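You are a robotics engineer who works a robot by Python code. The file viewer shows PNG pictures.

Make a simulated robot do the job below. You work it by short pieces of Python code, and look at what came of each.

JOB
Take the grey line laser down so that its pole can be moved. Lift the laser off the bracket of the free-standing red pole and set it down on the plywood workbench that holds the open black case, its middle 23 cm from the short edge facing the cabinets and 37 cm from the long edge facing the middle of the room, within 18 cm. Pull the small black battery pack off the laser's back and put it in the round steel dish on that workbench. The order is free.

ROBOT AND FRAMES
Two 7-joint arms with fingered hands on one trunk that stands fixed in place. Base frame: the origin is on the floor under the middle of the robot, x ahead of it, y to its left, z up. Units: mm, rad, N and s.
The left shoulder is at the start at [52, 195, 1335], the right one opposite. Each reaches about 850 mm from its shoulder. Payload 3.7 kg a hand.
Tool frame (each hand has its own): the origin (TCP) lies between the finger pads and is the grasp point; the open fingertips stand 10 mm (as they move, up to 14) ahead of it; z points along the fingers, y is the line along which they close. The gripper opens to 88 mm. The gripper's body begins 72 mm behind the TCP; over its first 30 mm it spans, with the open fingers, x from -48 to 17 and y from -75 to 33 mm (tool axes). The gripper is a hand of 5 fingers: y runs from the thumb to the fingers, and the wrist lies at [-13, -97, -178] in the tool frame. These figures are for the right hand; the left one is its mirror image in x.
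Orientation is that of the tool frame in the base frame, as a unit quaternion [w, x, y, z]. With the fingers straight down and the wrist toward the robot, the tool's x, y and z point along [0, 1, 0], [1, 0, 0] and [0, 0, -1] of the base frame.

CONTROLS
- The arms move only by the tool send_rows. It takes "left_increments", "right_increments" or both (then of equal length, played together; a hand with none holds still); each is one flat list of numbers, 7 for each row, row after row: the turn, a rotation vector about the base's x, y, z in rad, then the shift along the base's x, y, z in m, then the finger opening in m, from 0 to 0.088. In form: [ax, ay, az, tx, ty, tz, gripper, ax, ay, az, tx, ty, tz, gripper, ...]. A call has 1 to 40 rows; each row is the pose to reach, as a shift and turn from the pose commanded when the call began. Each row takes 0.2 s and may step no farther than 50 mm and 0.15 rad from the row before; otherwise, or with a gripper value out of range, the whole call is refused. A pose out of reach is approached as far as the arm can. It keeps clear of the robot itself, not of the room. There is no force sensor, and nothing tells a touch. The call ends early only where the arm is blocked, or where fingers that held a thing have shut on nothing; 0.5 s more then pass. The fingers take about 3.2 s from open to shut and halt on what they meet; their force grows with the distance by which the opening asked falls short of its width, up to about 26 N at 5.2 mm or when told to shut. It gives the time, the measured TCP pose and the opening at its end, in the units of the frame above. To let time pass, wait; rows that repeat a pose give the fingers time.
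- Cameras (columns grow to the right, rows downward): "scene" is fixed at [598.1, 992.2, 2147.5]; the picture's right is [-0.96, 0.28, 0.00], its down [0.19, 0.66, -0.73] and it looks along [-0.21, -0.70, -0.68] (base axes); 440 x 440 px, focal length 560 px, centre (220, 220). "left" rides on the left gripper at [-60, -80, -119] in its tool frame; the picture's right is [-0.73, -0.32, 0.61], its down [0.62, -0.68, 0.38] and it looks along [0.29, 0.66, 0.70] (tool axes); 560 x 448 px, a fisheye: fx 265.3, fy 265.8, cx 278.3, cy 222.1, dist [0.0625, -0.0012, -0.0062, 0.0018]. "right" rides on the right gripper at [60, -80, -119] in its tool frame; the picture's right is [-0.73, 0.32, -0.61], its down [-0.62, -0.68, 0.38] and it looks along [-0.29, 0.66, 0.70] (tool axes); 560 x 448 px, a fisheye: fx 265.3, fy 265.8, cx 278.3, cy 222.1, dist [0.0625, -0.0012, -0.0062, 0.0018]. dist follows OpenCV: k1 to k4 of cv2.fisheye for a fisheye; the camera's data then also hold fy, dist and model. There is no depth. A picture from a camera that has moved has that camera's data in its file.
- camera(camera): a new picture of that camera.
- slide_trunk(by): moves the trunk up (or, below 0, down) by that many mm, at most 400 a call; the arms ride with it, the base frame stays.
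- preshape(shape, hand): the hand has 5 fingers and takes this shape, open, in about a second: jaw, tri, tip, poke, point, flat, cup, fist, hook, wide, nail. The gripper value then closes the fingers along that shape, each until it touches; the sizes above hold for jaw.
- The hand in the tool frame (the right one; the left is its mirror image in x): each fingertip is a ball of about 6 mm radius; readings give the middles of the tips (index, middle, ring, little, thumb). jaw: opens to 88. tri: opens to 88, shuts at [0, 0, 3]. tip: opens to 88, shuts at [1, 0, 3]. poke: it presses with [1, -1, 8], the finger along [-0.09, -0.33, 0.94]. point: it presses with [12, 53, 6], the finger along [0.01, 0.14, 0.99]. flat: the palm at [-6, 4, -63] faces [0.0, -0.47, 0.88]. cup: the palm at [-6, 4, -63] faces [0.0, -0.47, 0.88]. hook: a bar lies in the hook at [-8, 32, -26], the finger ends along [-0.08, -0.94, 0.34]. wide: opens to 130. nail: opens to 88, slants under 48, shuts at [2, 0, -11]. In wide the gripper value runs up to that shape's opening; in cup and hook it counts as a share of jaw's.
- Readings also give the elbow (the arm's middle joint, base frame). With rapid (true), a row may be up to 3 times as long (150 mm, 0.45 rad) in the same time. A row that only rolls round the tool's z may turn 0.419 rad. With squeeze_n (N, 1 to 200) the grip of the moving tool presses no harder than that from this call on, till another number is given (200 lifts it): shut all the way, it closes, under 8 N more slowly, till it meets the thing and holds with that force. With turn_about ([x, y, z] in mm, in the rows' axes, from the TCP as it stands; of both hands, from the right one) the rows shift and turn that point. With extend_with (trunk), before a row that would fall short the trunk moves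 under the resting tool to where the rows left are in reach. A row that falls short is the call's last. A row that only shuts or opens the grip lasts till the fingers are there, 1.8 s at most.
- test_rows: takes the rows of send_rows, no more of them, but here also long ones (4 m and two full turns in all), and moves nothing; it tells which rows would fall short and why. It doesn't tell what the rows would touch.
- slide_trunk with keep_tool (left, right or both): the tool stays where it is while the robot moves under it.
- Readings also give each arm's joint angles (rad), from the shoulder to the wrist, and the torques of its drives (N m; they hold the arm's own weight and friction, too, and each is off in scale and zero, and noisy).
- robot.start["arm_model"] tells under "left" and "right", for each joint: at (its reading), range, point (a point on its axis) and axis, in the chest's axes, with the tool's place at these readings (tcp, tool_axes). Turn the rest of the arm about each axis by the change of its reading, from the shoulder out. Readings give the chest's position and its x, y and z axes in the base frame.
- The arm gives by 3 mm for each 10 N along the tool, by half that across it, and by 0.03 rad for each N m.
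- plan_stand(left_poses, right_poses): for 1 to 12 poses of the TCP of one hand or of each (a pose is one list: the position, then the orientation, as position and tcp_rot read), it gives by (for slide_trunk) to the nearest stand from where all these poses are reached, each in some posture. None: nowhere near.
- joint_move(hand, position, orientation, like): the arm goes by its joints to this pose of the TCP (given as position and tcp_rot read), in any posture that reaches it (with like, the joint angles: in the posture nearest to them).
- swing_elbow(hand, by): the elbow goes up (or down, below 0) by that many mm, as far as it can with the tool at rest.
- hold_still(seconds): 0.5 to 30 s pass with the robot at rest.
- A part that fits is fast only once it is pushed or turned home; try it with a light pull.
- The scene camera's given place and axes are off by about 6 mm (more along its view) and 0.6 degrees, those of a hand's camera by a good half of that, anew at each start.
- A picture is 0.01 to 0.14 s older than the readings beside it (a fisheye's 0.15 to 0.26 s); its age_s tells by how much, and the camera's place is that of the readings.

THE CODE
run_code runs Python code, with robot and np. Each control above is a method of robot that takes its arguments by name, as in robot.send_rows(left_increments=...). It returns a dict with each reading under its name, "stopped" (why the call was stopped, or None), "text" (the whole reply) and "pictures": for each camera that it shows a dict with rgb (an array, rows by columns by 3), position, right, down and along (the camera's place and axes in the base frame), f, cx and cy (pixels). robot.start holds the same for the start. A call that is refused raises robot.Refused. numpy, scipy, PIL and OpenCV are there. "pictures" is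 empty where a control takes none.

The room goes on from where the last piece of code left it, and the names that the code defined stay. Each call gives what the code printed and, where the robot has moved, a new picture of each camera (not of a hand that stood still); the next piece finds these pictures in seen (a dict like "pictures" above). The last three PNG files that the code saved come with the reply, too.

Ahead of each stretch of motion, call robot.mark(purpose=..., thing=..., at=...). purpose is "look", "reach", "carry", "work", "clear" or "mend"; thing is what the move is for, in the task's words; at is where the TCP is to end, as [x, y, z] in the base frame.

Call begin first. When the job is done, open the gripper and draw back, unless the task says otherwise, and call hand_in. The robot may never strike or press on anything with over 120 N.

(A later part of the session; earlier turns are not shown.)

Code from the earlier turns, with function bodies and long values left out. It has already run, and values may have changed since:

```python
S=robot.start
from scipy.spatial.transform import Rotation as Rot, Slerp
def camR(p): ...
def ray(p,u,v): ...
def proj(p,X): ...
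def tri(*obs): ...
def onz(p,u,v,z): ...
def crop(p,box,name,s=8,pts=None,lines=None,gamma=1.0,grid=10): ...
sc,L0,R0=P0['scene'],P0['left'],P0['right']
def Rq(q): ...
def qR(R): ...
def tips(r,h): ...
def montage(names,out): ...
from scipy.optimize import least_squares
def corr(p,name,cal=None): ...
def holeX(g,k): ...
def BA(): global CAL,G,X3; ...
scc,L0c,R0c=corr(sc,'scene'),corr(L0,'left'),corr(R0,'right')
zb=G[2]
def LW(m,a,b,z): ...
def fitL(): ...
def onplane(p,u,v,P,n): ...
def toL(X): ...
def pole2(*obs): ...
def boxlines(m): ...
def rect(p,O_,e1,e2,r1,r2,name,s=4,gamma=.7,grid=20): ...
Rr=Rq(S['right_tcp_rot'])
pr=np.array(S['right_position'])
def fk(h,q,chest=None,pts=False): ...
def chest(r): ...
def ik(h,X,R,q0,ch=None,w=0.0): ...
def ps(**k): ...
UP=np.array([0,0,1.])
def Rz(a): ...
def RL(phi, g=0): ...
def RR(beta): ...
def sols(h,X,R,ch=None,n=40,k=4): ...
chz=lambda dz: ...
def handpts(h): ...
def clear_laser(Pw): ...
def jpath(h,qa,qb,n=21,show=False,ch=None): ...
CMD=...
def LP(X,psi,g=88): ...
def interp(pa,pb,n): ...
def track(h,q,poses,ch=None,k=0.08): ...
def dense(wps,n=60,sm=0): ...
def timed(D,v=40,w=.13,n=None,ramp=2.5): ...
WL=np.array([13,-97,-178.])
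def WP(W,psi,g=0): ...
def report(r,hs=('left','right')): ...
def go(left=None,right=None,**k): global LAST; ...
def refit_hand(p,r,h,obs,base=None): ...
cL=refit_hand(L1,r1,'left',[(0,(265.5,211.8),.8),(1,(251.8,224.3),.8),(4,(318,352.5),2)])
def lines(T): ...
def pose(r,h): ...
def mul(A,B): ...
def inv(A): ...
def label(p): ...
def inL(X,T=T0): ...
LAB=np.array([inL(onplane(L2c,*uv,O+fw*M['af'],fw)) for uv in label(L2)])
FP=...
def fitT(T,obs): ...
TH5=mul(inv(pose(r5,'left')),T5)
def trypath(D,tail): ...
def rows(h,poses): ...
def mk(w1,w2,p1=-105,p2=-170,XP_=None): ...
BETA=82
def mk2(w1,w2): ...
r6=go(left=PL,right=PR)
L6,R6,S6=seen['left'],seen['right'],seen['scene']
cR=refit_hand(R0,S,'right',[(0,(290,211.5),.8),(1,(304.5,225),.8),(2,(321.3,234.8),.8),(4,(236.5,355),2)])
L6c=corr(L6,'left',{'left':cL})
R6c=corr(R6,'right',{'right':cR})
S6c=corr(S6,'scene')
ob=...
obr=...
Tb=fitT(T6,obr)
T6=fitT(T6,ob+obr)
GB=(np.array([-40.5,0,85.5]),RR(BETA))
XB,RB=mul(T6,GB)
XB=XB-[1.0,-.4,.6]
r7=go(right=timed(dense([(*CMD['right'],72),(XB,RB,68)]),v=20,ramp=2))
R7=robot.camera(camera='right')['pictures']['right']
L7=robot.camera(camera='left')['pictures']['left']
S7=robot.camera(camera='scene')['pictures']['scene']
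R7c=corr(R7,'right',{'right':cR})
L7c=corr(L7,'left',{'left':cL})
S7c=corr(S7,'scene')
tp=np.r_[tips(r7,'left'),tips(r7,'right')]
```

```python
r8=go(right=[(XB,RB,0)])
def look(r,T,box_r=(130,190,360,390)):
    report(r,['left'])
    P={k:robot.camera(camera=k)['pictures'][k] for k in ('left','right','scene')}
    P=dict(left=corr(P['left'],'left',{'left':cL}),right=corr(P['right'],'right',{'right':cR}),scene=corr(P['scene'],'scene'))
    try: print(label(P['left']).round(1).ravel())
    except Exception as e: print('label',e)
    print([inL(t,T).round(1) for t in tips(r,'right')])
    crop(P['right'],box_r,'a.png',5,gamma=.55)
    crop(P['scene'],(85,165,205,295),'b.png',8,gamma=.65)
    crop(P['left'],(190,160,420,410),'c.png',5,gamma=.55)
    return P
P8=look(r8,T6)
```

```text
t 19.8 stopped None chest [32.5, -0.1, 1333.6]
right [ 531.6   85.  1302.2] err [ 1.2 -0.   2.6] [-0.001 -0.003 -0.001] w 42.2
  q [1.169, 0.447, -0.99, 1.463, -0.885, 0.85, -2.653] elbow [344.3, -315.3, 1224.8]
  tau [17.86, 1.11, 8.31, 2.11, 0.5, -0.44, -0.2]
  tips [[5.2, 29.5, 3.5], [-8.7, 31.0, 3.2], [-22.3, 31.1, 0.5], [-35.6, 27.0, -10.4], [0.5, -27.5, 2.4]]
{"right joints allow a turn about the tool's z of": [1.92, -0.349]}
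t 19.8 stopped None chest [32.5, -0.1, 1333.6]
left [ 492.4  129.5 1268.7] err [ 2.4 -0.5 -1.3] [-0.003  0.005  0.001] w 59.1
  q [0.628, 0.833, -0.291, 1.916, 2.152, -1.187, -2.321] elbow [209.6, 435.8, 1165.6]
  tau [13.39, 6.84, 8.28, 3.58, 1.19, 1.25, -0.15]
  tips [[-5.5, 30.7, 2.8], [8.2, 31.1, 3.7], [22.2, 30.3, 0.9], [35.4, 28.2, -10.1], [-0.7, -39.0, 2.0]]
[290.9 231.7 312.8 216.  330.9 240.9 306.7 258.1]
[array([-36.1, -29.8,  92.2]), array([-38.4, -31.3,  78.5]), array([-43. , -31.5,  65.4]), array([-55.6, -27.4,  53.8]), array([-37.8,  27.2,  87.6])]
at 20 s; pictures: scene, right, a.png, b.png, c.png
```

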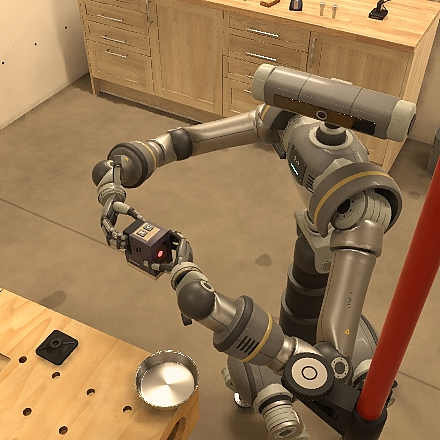

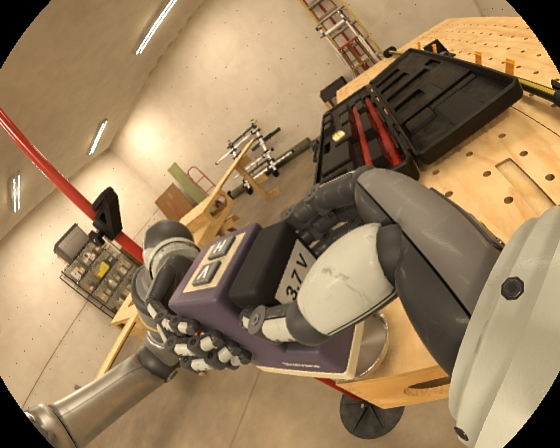

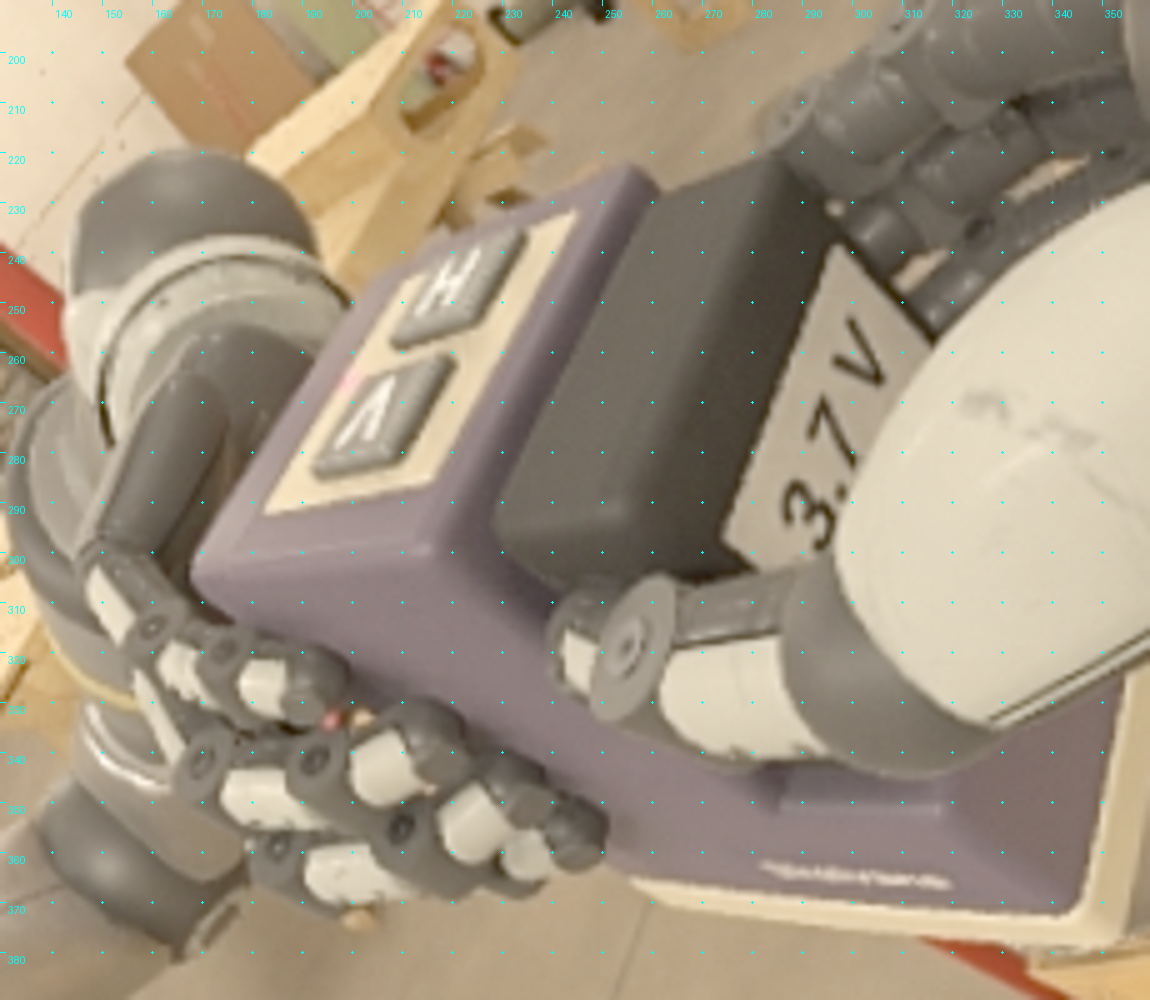

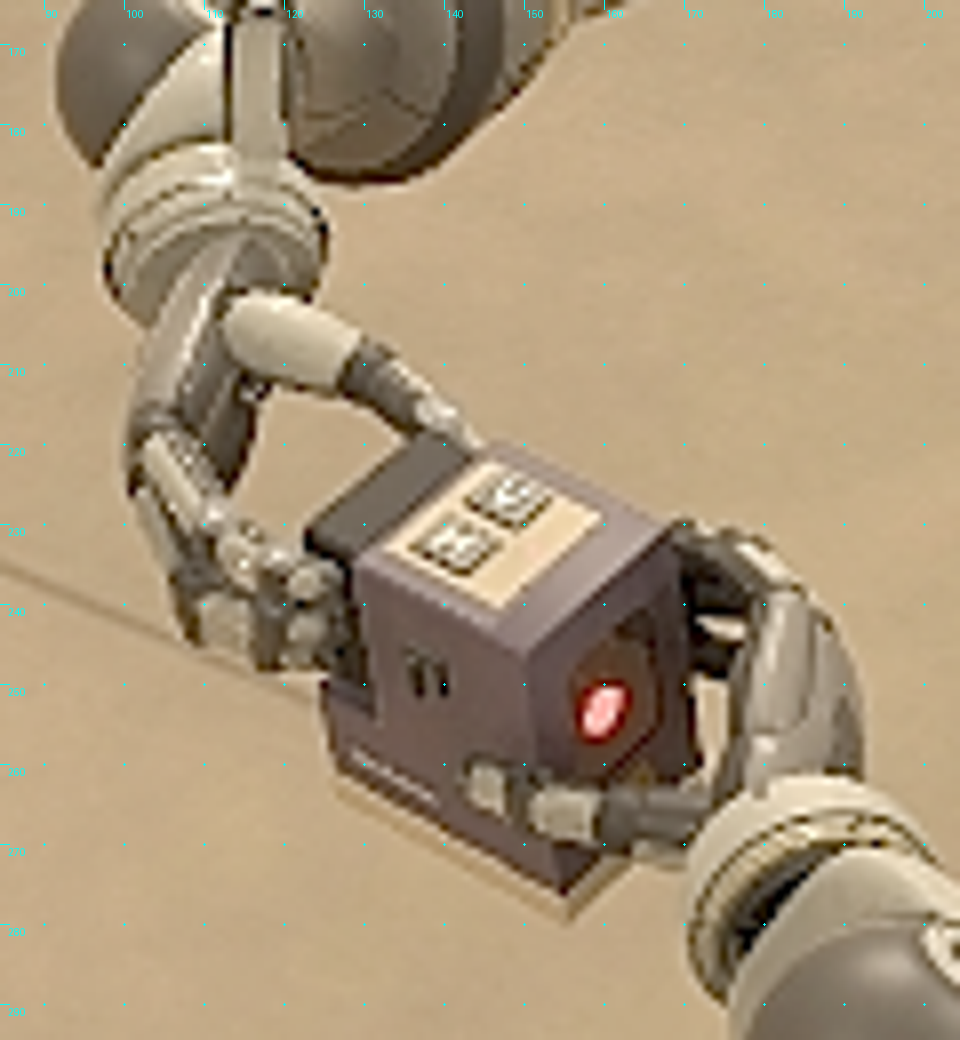

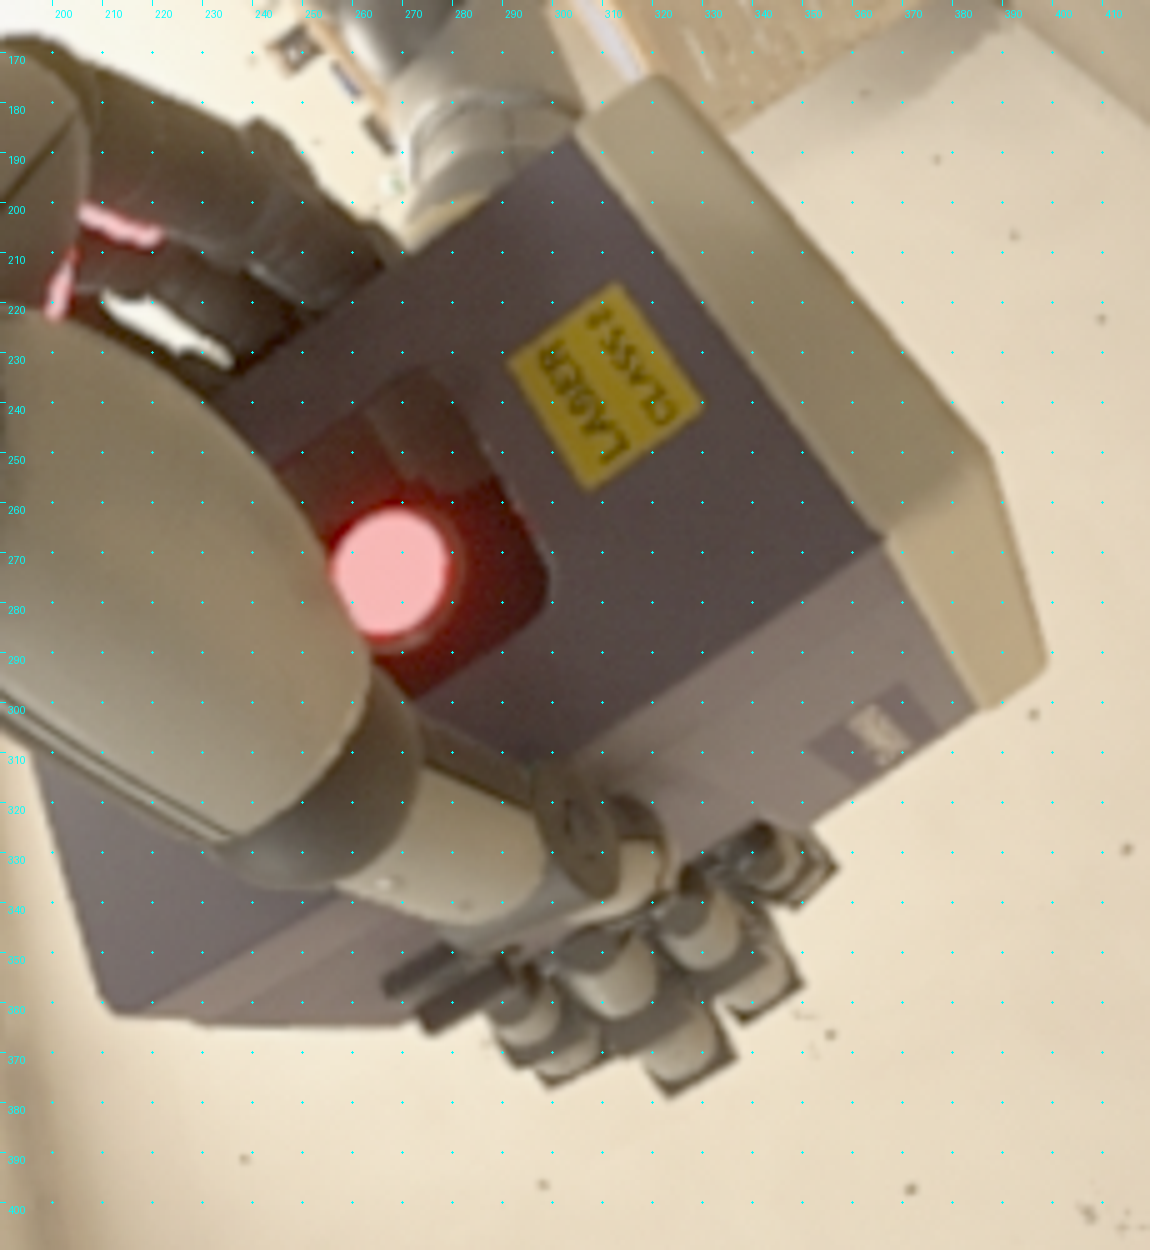

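```python
upL=T6[1][:,2]
robot.mark(purpose='work',thing='small black battery pack',at=(XB+70*upL).round().tolist())
r9=go(right=[(XB+d*upL,RB,0) for d in [2,5,8,11,13]])
P9=look(r9,T6)
```

```text
t 21.2 stopped None chest [32.5, -0.1, 1333.6]
right [ 531.9   85.3 1313.8] err [1.  0.4 1.2] [ 0.    -0.001 -0.001] w 39.7
  q [1.192, 0.447, -0.988, 1.463, -0.887, 0.852, -2.627] elbow [349.5, -314.7, 1231.3]
  tau [18.78, 0.59, 8.24, 1.95, 0.55, -0.5, -0.18]
  tips [[5.2, 29.5, 3.5], [-9.2, 30.4, 3.7], [-22.1, 31.0, 1.5], [-35.8, 25.7, -10.1], [0.5, -27.5, 2.4]]
{"right joints allow a turn about the tool's z of": [1.92, -0.349]}
t 21.2 stopped None chest [32.5, -0.1, 1333.6]
left [ 491.9  129.6 1268.2] err [ 1.9 -0.4 -1.8] [-0.002  0.003  0.001] w 60.0
  q [0.627, 0.834, -0.29, 1.918, 2.15, -1.187, -2.321] elbow [208.5, 436.6, 1163.9]
  tau [13.99, 7.62, 8.25, 3.33, 1.16, 1.13, -0.08]
  tips [[-5.5, 30.7, 2.8], [9.1, 30.5, 3.6], [22.5, 30.0, 1.4], [35.4, 28.2, -10.1], [-0.1, -39.4, 2.5]]
[291.7 232.4 314.  217.6 331.6 242.4 307.3 259.5]
[array([-35.7, -30. , 103.8]), array([-37.5, -30.9,  89.5]), array([-41.5, -31.5,  77.1]), array([-54.9, -26.2,  65.1]), array([-37.4,  27. ,  99.3])]
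at 21 s; pictures: scene, right, a.png, b.png, c.png
```

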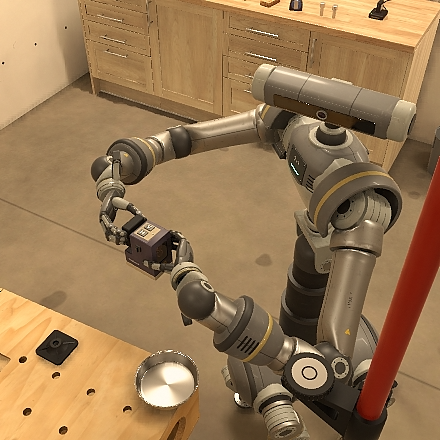

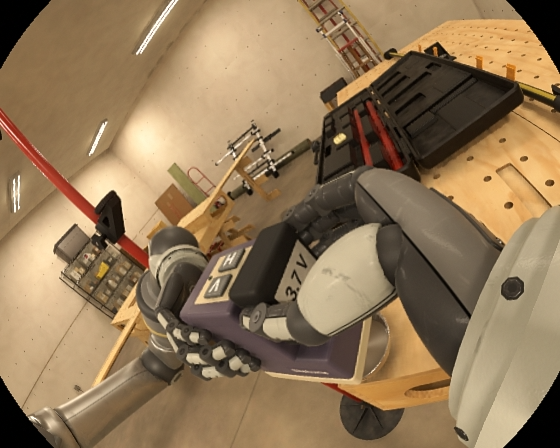

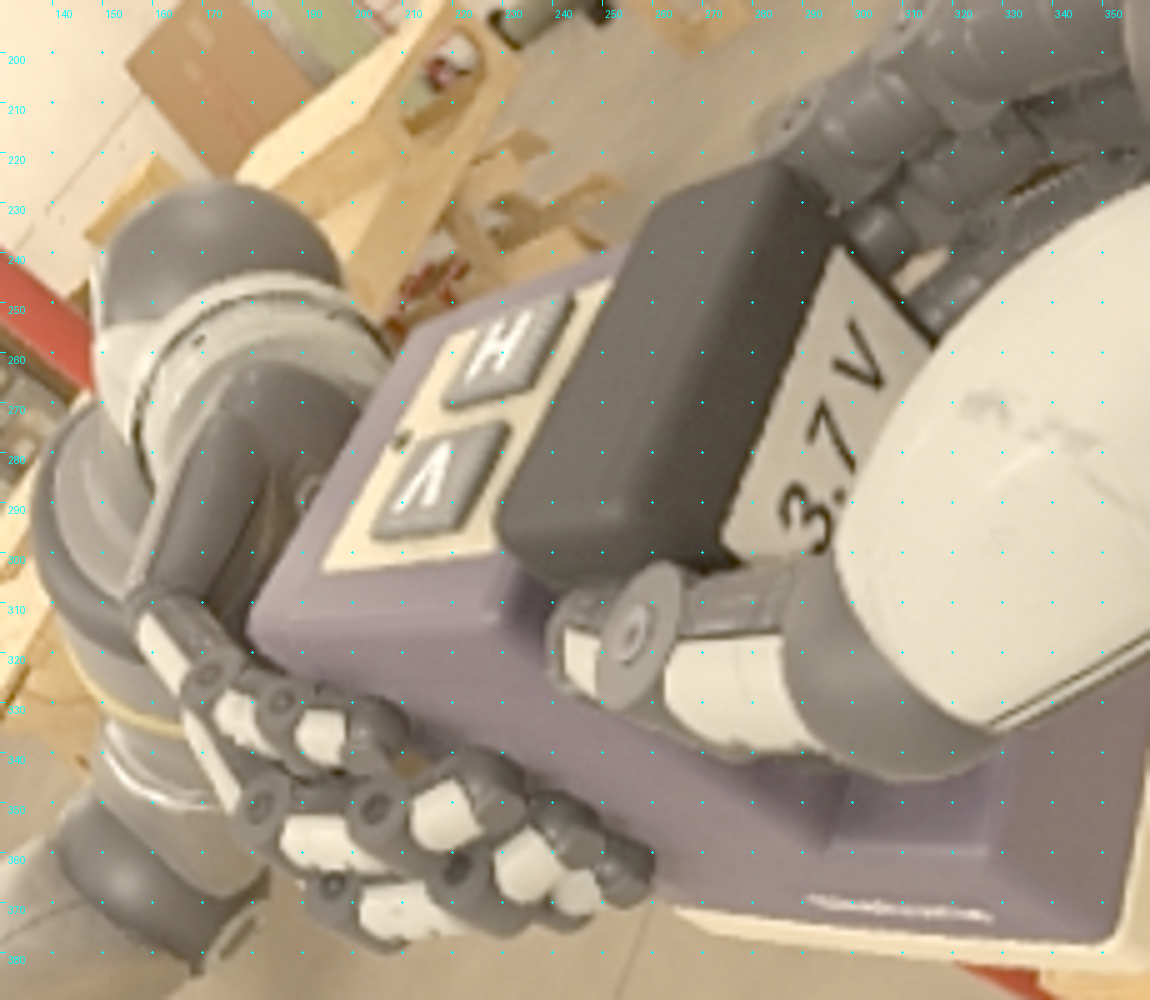

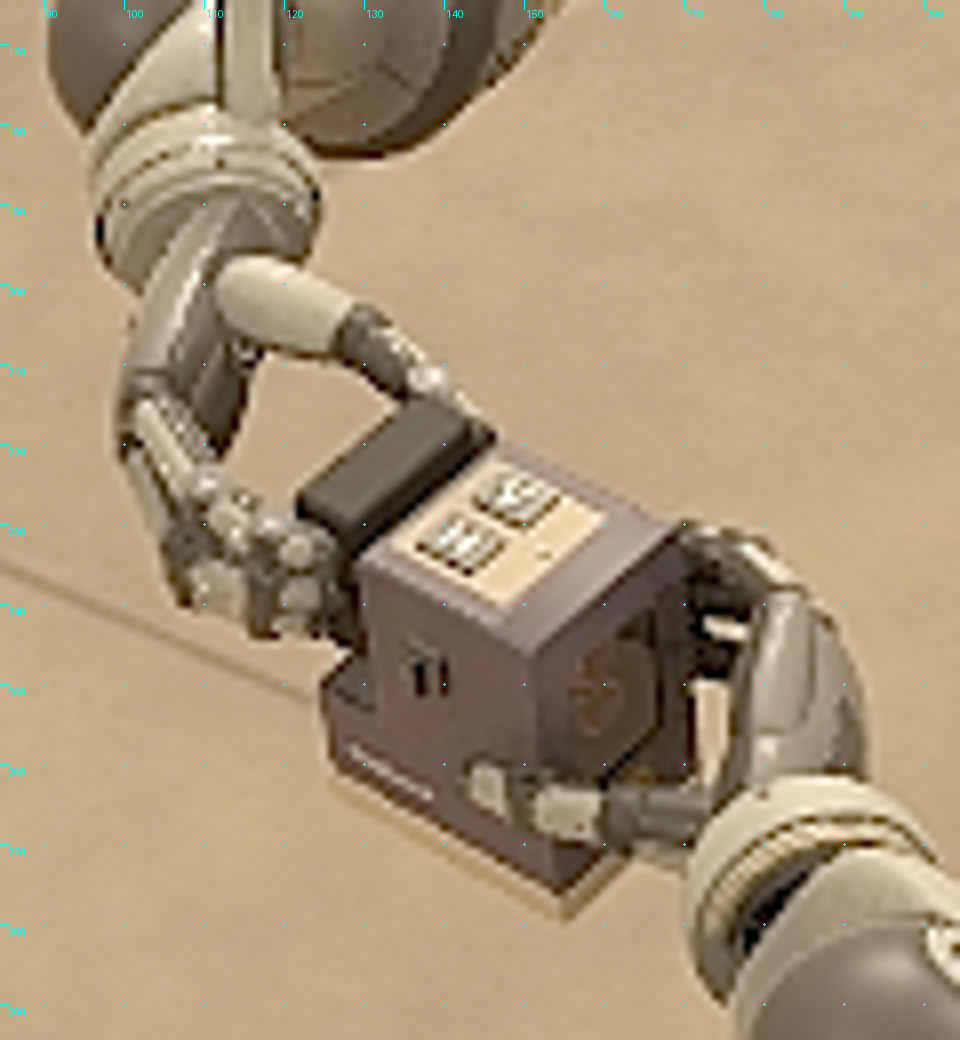

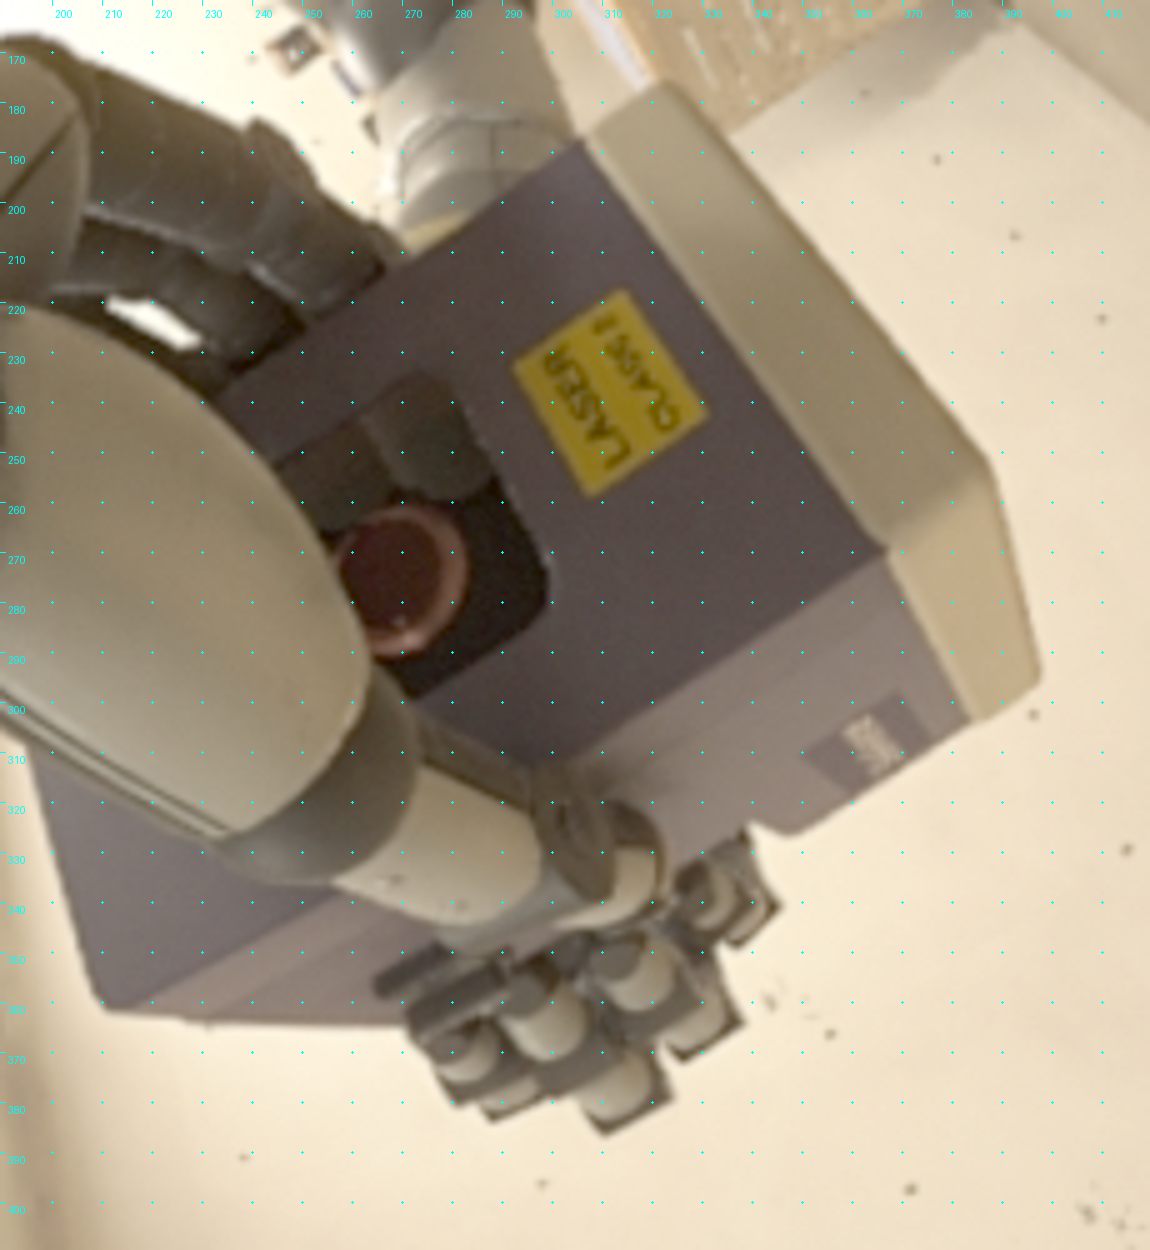

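```python
bk=-T6[1][:,0]
PP=[(XB+d*upL+b*bk,RB,0) for d,b in [(17,0),(25,0),(35,0),(46,0),(58,0),(70,3),(79,8),(83,11)]]
print(robot.test_rows(right_increments=rows('right',PP))['text'])
r10=go(right=PP)
P10=look(r10,T6,(170,190,400,440))
```

```text
every row is in reach
right fingertips at the last pose, as now bent (base frame): [[562.0, 96.0, 1388.0], [563.0, 95.0, 1374.0], [565.0, 92.0, 1360.0], [569.0, 79.0, 1349.0], [516.0, 60.0, 1385.0]]
t 23.1 stopped None chest [32.5, -0.1, 1333.6]
right [ 541.8   74.2 1383.2] err [ 1.9 -1.4  1. ] [ 0.002 -0.005 -0.001] w 39.7
  q [1.323, 0.433, -0.956, 1.403, -0.871, 0.918, -2.527] elbow [358.4, -310.7, 1269.6]
  tau [18.99, 1.46, 8.31, 1.54, 0.54, -0.48, -0.19]
  tips [[5.2, 29.5, 3.5], [-9.2, 30.4, 3.7], [-22.1, 31.0, 1.5], [-35.8, 25.7, -10.1], [0.5, -27.5, 2.4]]
{"right joints allow a turn about the tool's z of": [1.745, -0.524]}
t 23.1 stopped None chest [32.5, -0.1, 1333.6]
left [ 492.1  129.7 1268.7] err [ 2.1 -0.3 -1.3] [-0.003  0.002  0.002] w 59.8
  q [0.628, 0.834, -0.29, 1.916, 2.15, -1.187, -2.321] elbow [208.8, 436.6, 1165.5]
  tau [13.55, 6.92, 8.05, 3.18, 1.14, 1.2, -0.09]
  tips [[-5.5, 30.7, 2.8], [9.1, 30.5, 3.6], [21.7, 29.9, -0.4], [35.8, 29.7, -9.7], [-0.7, -39.3, 3.1]]
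[291.8 231.7 313.6 216.4 331.5 241.1 307.3 258. ]
[array([-48.7, -29.5, 173.7]), array([-50.5, -30.5, 159.4]), array([-54.5, -31.2, 147. ]), array([-67.9, -25.9, 135. ]), array([-50.4,  27.4, 168.9])]
at 23 s; pictures: scene, right, a.png, b.png, c.png
```

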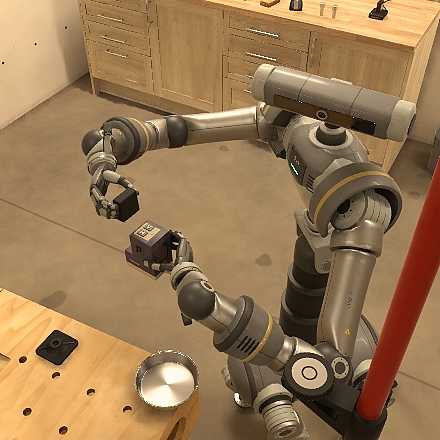

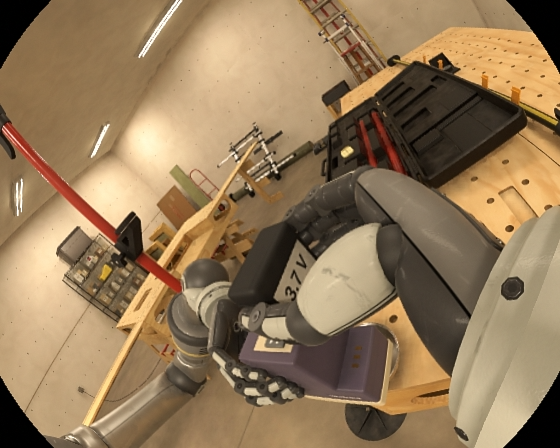

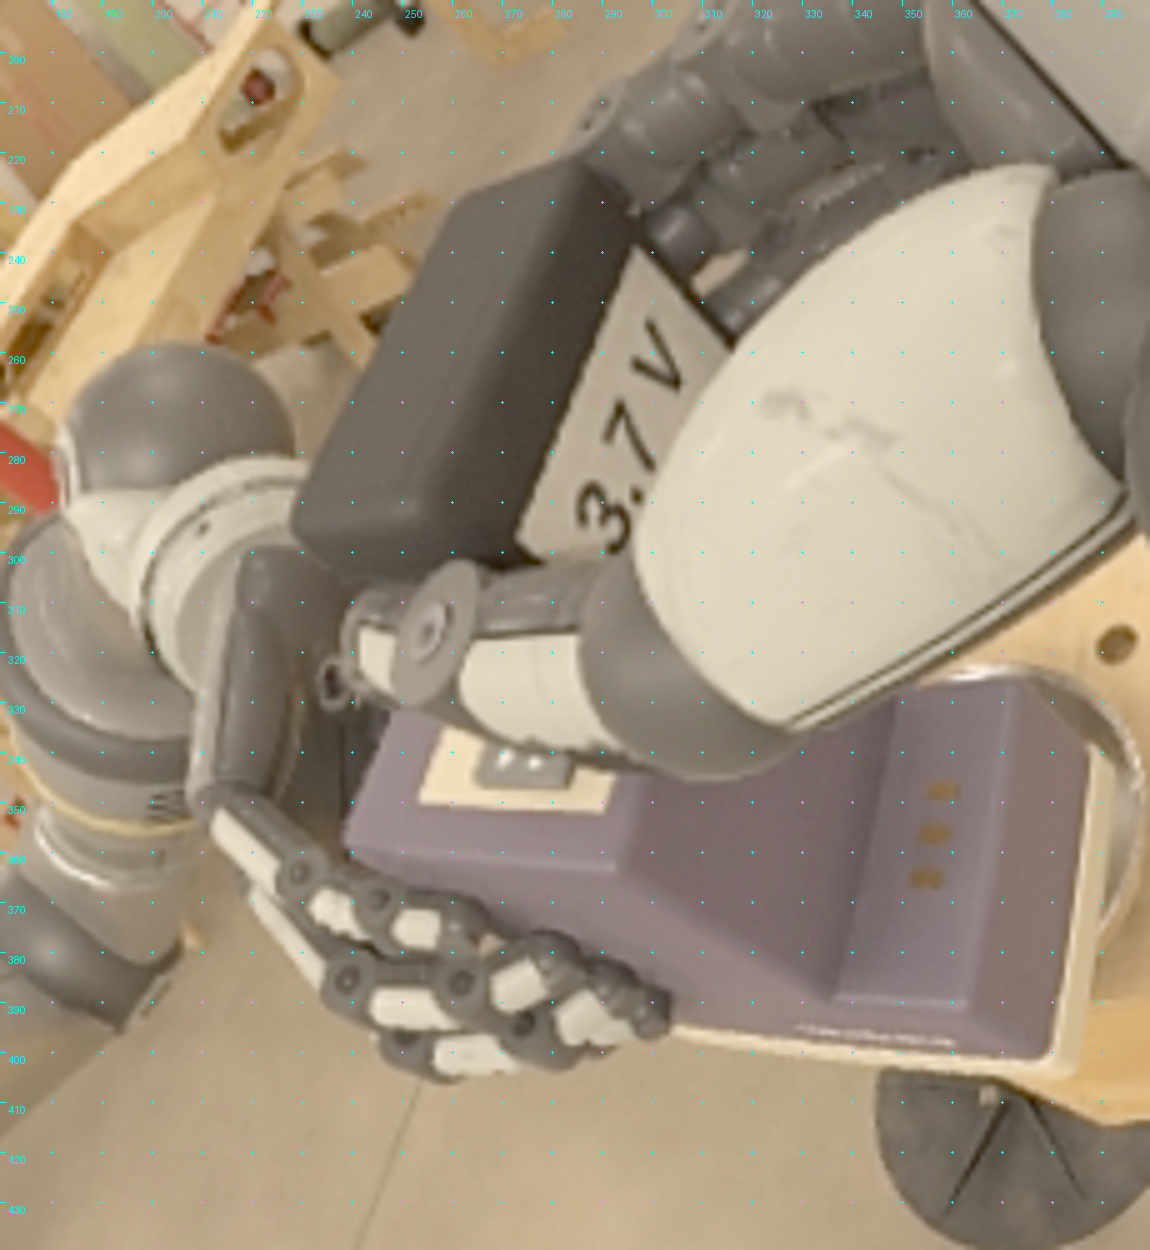

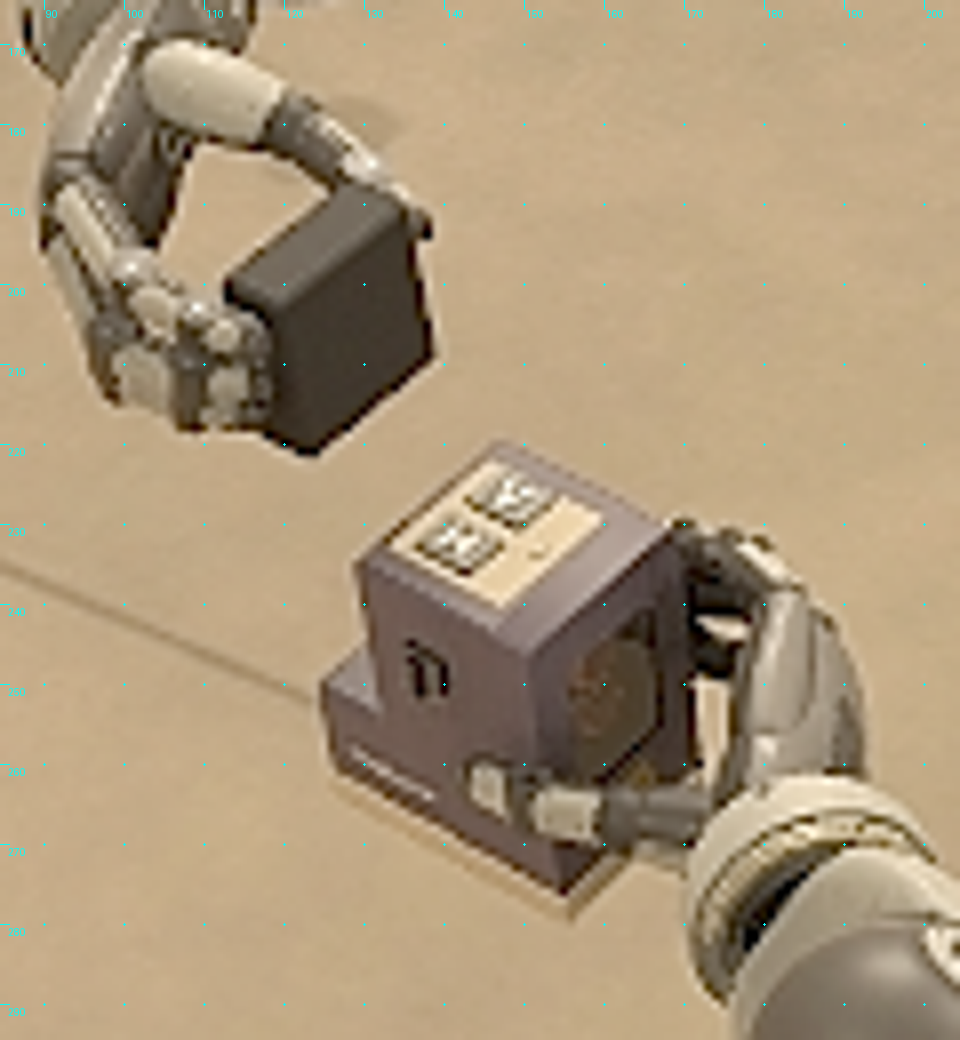

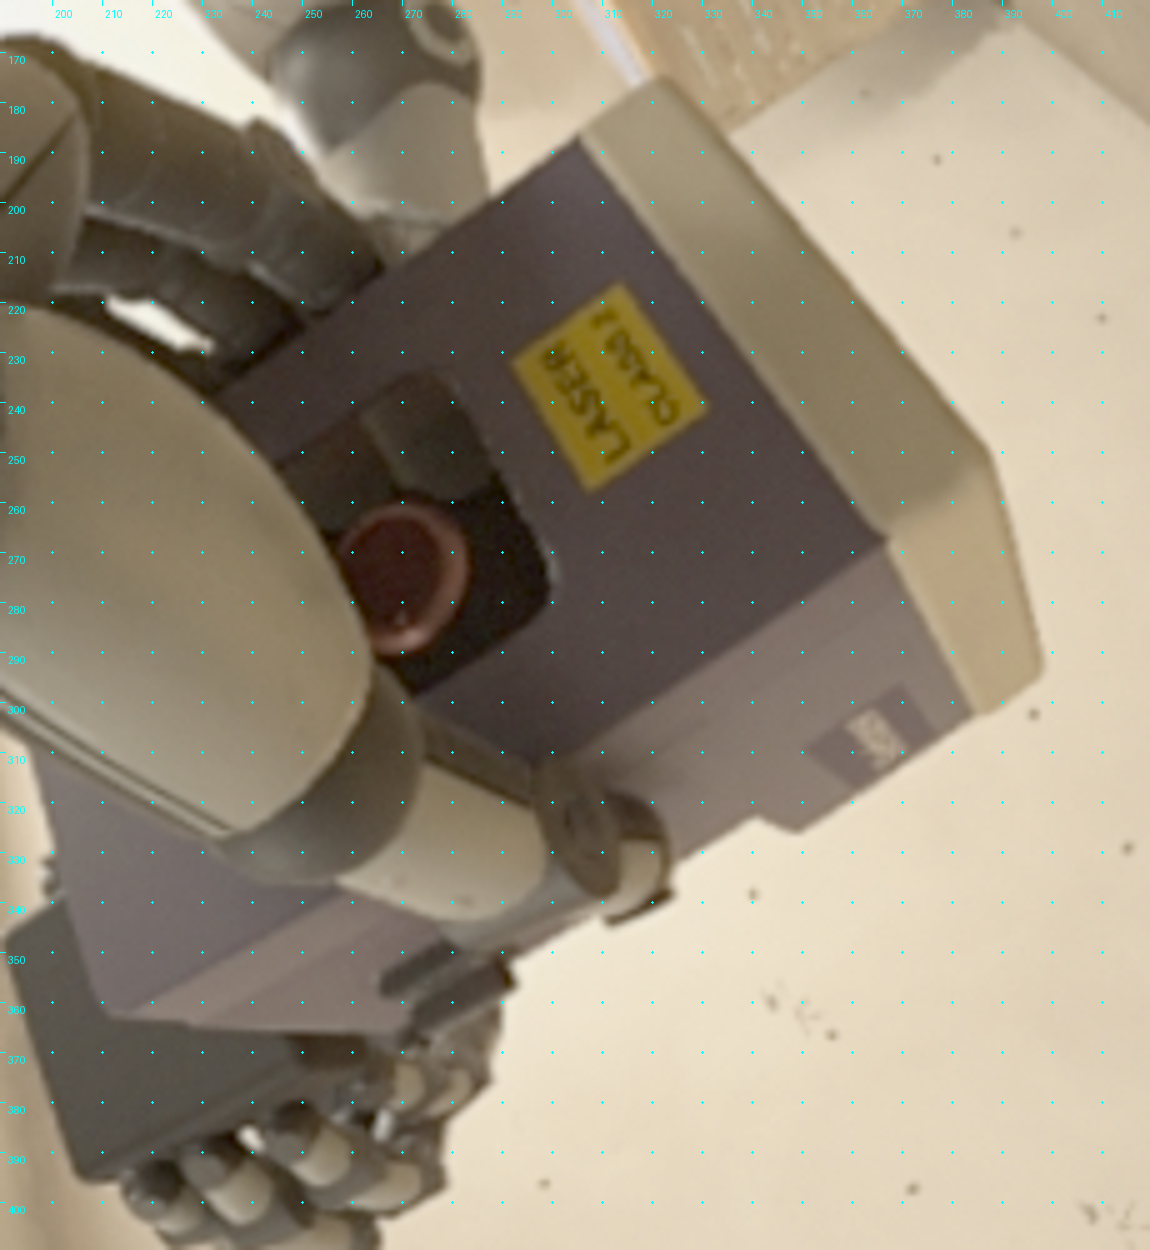

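```python
cb=tri((scc,102.3,114.7),(L0c,481,53.5));print('cam body',(cb[0]-pr)@Rr,cb[1])
print('plate',[onz(scc,*uv,zb+4) for uv in [(55,328),(79,341.5),(58,366),(34,351)]],tri((scc,55.3,342.7),(R0c,67,170.3)))
rim_s=[(168,350),(134.3,379),(198,376),(164,407.3),(143,398.5),(190,358.5),(145,358.5),(188.5,398)]
rim_l=[(406,239),(380.5,260),(424.5,260),(401,282.7),(387.5,245.5),(418,276),(420,246.5),(386,276)]
def fr(x): return [np.linalg.norm(onplane(p,*uv,np.array([0,0,x[2]]),UP)[:2]-x[:2])-x[3] for p,U in ((scc,rim_s),(L0c,rim_l)) for uv in U]
o=least_squares(fr,[515,272,1000,75]);DISH=o.x;print('dish',DISH.round(1),np.std(o.fun))
L10=P10['left']
ob=[(L10,P,uv,.7) for P,uv in zip(LAB,label(L10))]+[(L10,FP[k],uv,1) for k,uv in dict(bfr=(367,267.3),bfl=(305,186),bbr=(384.5,302.5),ledge=(349,326.3),tbr=(269.5,366)).items()]
T10=fitT(T6,ob);TH10=mul(inv(pose(r10,'left')),T10);print('tcp in laser',inv(TH10)[0],Rot.from_matrix(RL(74.5,5)@TH10[1]).as_euler('ZYX',degrees=True))
PS2=-158
Rpl=Rz(PS2)@Rot.from_euler('y',-5.5,degrees=True).as_matrix()@TH10[1].T
Xpl=np.array([805,180,zb+inv(TH10)[0][2]])
camc=np.array([-63,-87,-127.]);cax=np.array([[-0.73,-0.32,0.61],[0.62,-0.68,0.38],[0.29,0.66,0.70]])
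print('cam centre',Xpl+Rpl@camc,'lowest over bench',(Xpl+Rpl@camc)[2]-11*abs(cax@Rpl[2]).sum()-zb,'wrist',Xpl+Rpl@WL)
Xh=Xpl+[0,0,28]
PC=timed(dense([(*CMD['left'],0),(Xpl+[-12,0,75],Rpl,0),(Xh,Rpl,0)],sm=20),v=34,w=.12)
print(len(PC),robot.test_rows(left_increments=rows('left',PC+[(Xpl,Rpl,0),(Xpl+[8,0,-5],Rpl,0)]))['text'])
Q,e=track('left',r10['left_joint angles'],PC+[(Xpl,Rpl,0)]);print(e);print(Q.round(2));print(fk('left',Q[-1],None,True)[2].round())
```

```text
cam body [  63.98658946  -90.31341054 -131.93750129] [1.6, 1.6]
plate [array([760.7,  30.9, 957.6]), array([705.1,  89.9, 957.6]), array([761.3, 148.1, 957.6]), array([815.8,  88. , 957.6])] (array([760.9,  89.6, 973.8]), [0.2, 0.2])
dish [516.1 272.5 993.3  74.1] 0.8118618515687381
rms 0.45 pos [ 503.1  114.8 1215.6] ypr [128.7  -1.5   0.8]
tcp in laser [19.8971405   0.00446338 52.58535895] [ 2.51277482 -5.85795227  1.85173008]
cam centre [642.01278188 203.83766962 983.1194737 ] lowest over bench 13.600120234224278 wrist [ 612.89900659  196.49614528 1070.15676518]
15 every row is in reach
left fingertips at the last pose, as now bent (base frame): [[828.0, 153.0, 993.0], [833.0, 154.0, 1007.0], [832.0, 154.0, 1021.0], [827.0, 152.0, 1037.0], [801.0, 217.0, 1002.0]]
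0.00031867086625926794
[[ 0.62  0.82 -0.28  1.91  2.12 -1.18 -2.31]
 [ 0.61  0.81 -0.28  1.9   2.06 -1.14 -2.3 ]
 [ 0.59  0.79 -0.3   1.87  1.97 -1.06 -2.27]
 [ 0.59  0.77 -0.33  1.84  1.86 -0.96 -2.23]
 [ 0.59  0.75 -0.37  1.81  1.75 -0.87 -2.18]
 [ 0.61  0.73 -0.42  1.76  1.63 -0.77 -2.11]
 [ 0.63  0.69 -0.47  1.71  1.49 -0.68 -2.02]
 [ 0.66  0.65 -0.52  1.64  1.32 -0.6  -1.89]
 [ 0.69  0.59 -0.56  1.55  1.12 -0.54 -1.75]
 [ 0.71  0.51 -0.56  1.45  0.91 -0.5  -1.61]
 [ 0.73  0.4  -0.53  1.32  0.7  -0.47 -1.51]
 [ 0.76  0.29 -0.48  1.15  0.51 -0.42 -1.43]
 [ 0.8   0.24 -0.48  0.98  0.46 -0.33 -1.41]
 [ 0.83  0.23 -0.53  0.88  0.49 -0.24 -1.42]
 [ 0.84  0.23 -0.56  0.84  0.51 -0.21 -1.41]
 [ 0.87  0.22 -0.66  0.72  0.58 -0.1  -1.41]]
[[  52.  125. 1334.]
 [  52.  195. 1334.]
 [ 126.  217. 1270.]
 [ 317.  250. 1137.]
 [ 412.  245. 1099.]
 [ 613.  196. 1070.]
 [ 665.  184. 1057.]]
at 23 s; pictures: scene
```

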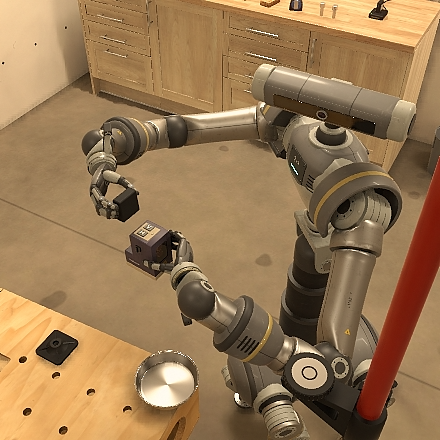

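```python
robot.mark(purpose='carry',thing='grey line laser',at=Xpl.round().tolist())
r11=go(left=PC)
def pics():
    P={k:robot.camera(camera=k)['pictures'][k] for k in ('left','right','scene')}
    return dict(left=corr(P['left'],'left',{'left':cL}),right=corr(P['right'],'right',{'right':cR}),scene=corr(P['scene'],'scene'))
P11=pics();print(label(P11['left']).round(1).ravel())
T11=mul(pose(r11,'left'),TH10)
holes=[holeX(G,(i,j)) for i in range(5) for j in range(4)]
crop(P11['left'],(180,20,560,448),'a.png',3,gamma=.7,lines=lines(T11),pts=holes,grid=20)
crop(P11['scene'],(0,270,220,440),'b.png',6,gamma=.7,lines=lines(T11),pts=holes)
```

```text
t 26.6 stopped None chest [32.7, 0.0, 1334.0]
left [ 805.4  180.5 1035.5] err [0.4 0.5 1.3] [-0.001 -0.001  0.003] w 59.3
  q [0.826, 0.202, -0.494, 0.843, 0.546, -0.225, -1.518] elbow [312.6, 246.3, 1129.5]
  tau [21.09, 1.75, 4.52, 8.15, -0.15, 1.63, -0.06]
  tips [[-5.5, 30.7, 2.8], [9.1, 30.5, 3.6], [21.7, 29.9, -0.4], [35.1, 28.8, -10.1], [-2.1, -39.1, 2.7]]
{"left joints allow a turn about the tool's z of": [1.222, -1.047]}
[292.  231.3 314.  215.2 331.9 240.2 307.8 257.1]
at 27 s; pictures: scene, left, a.png, b.png
```

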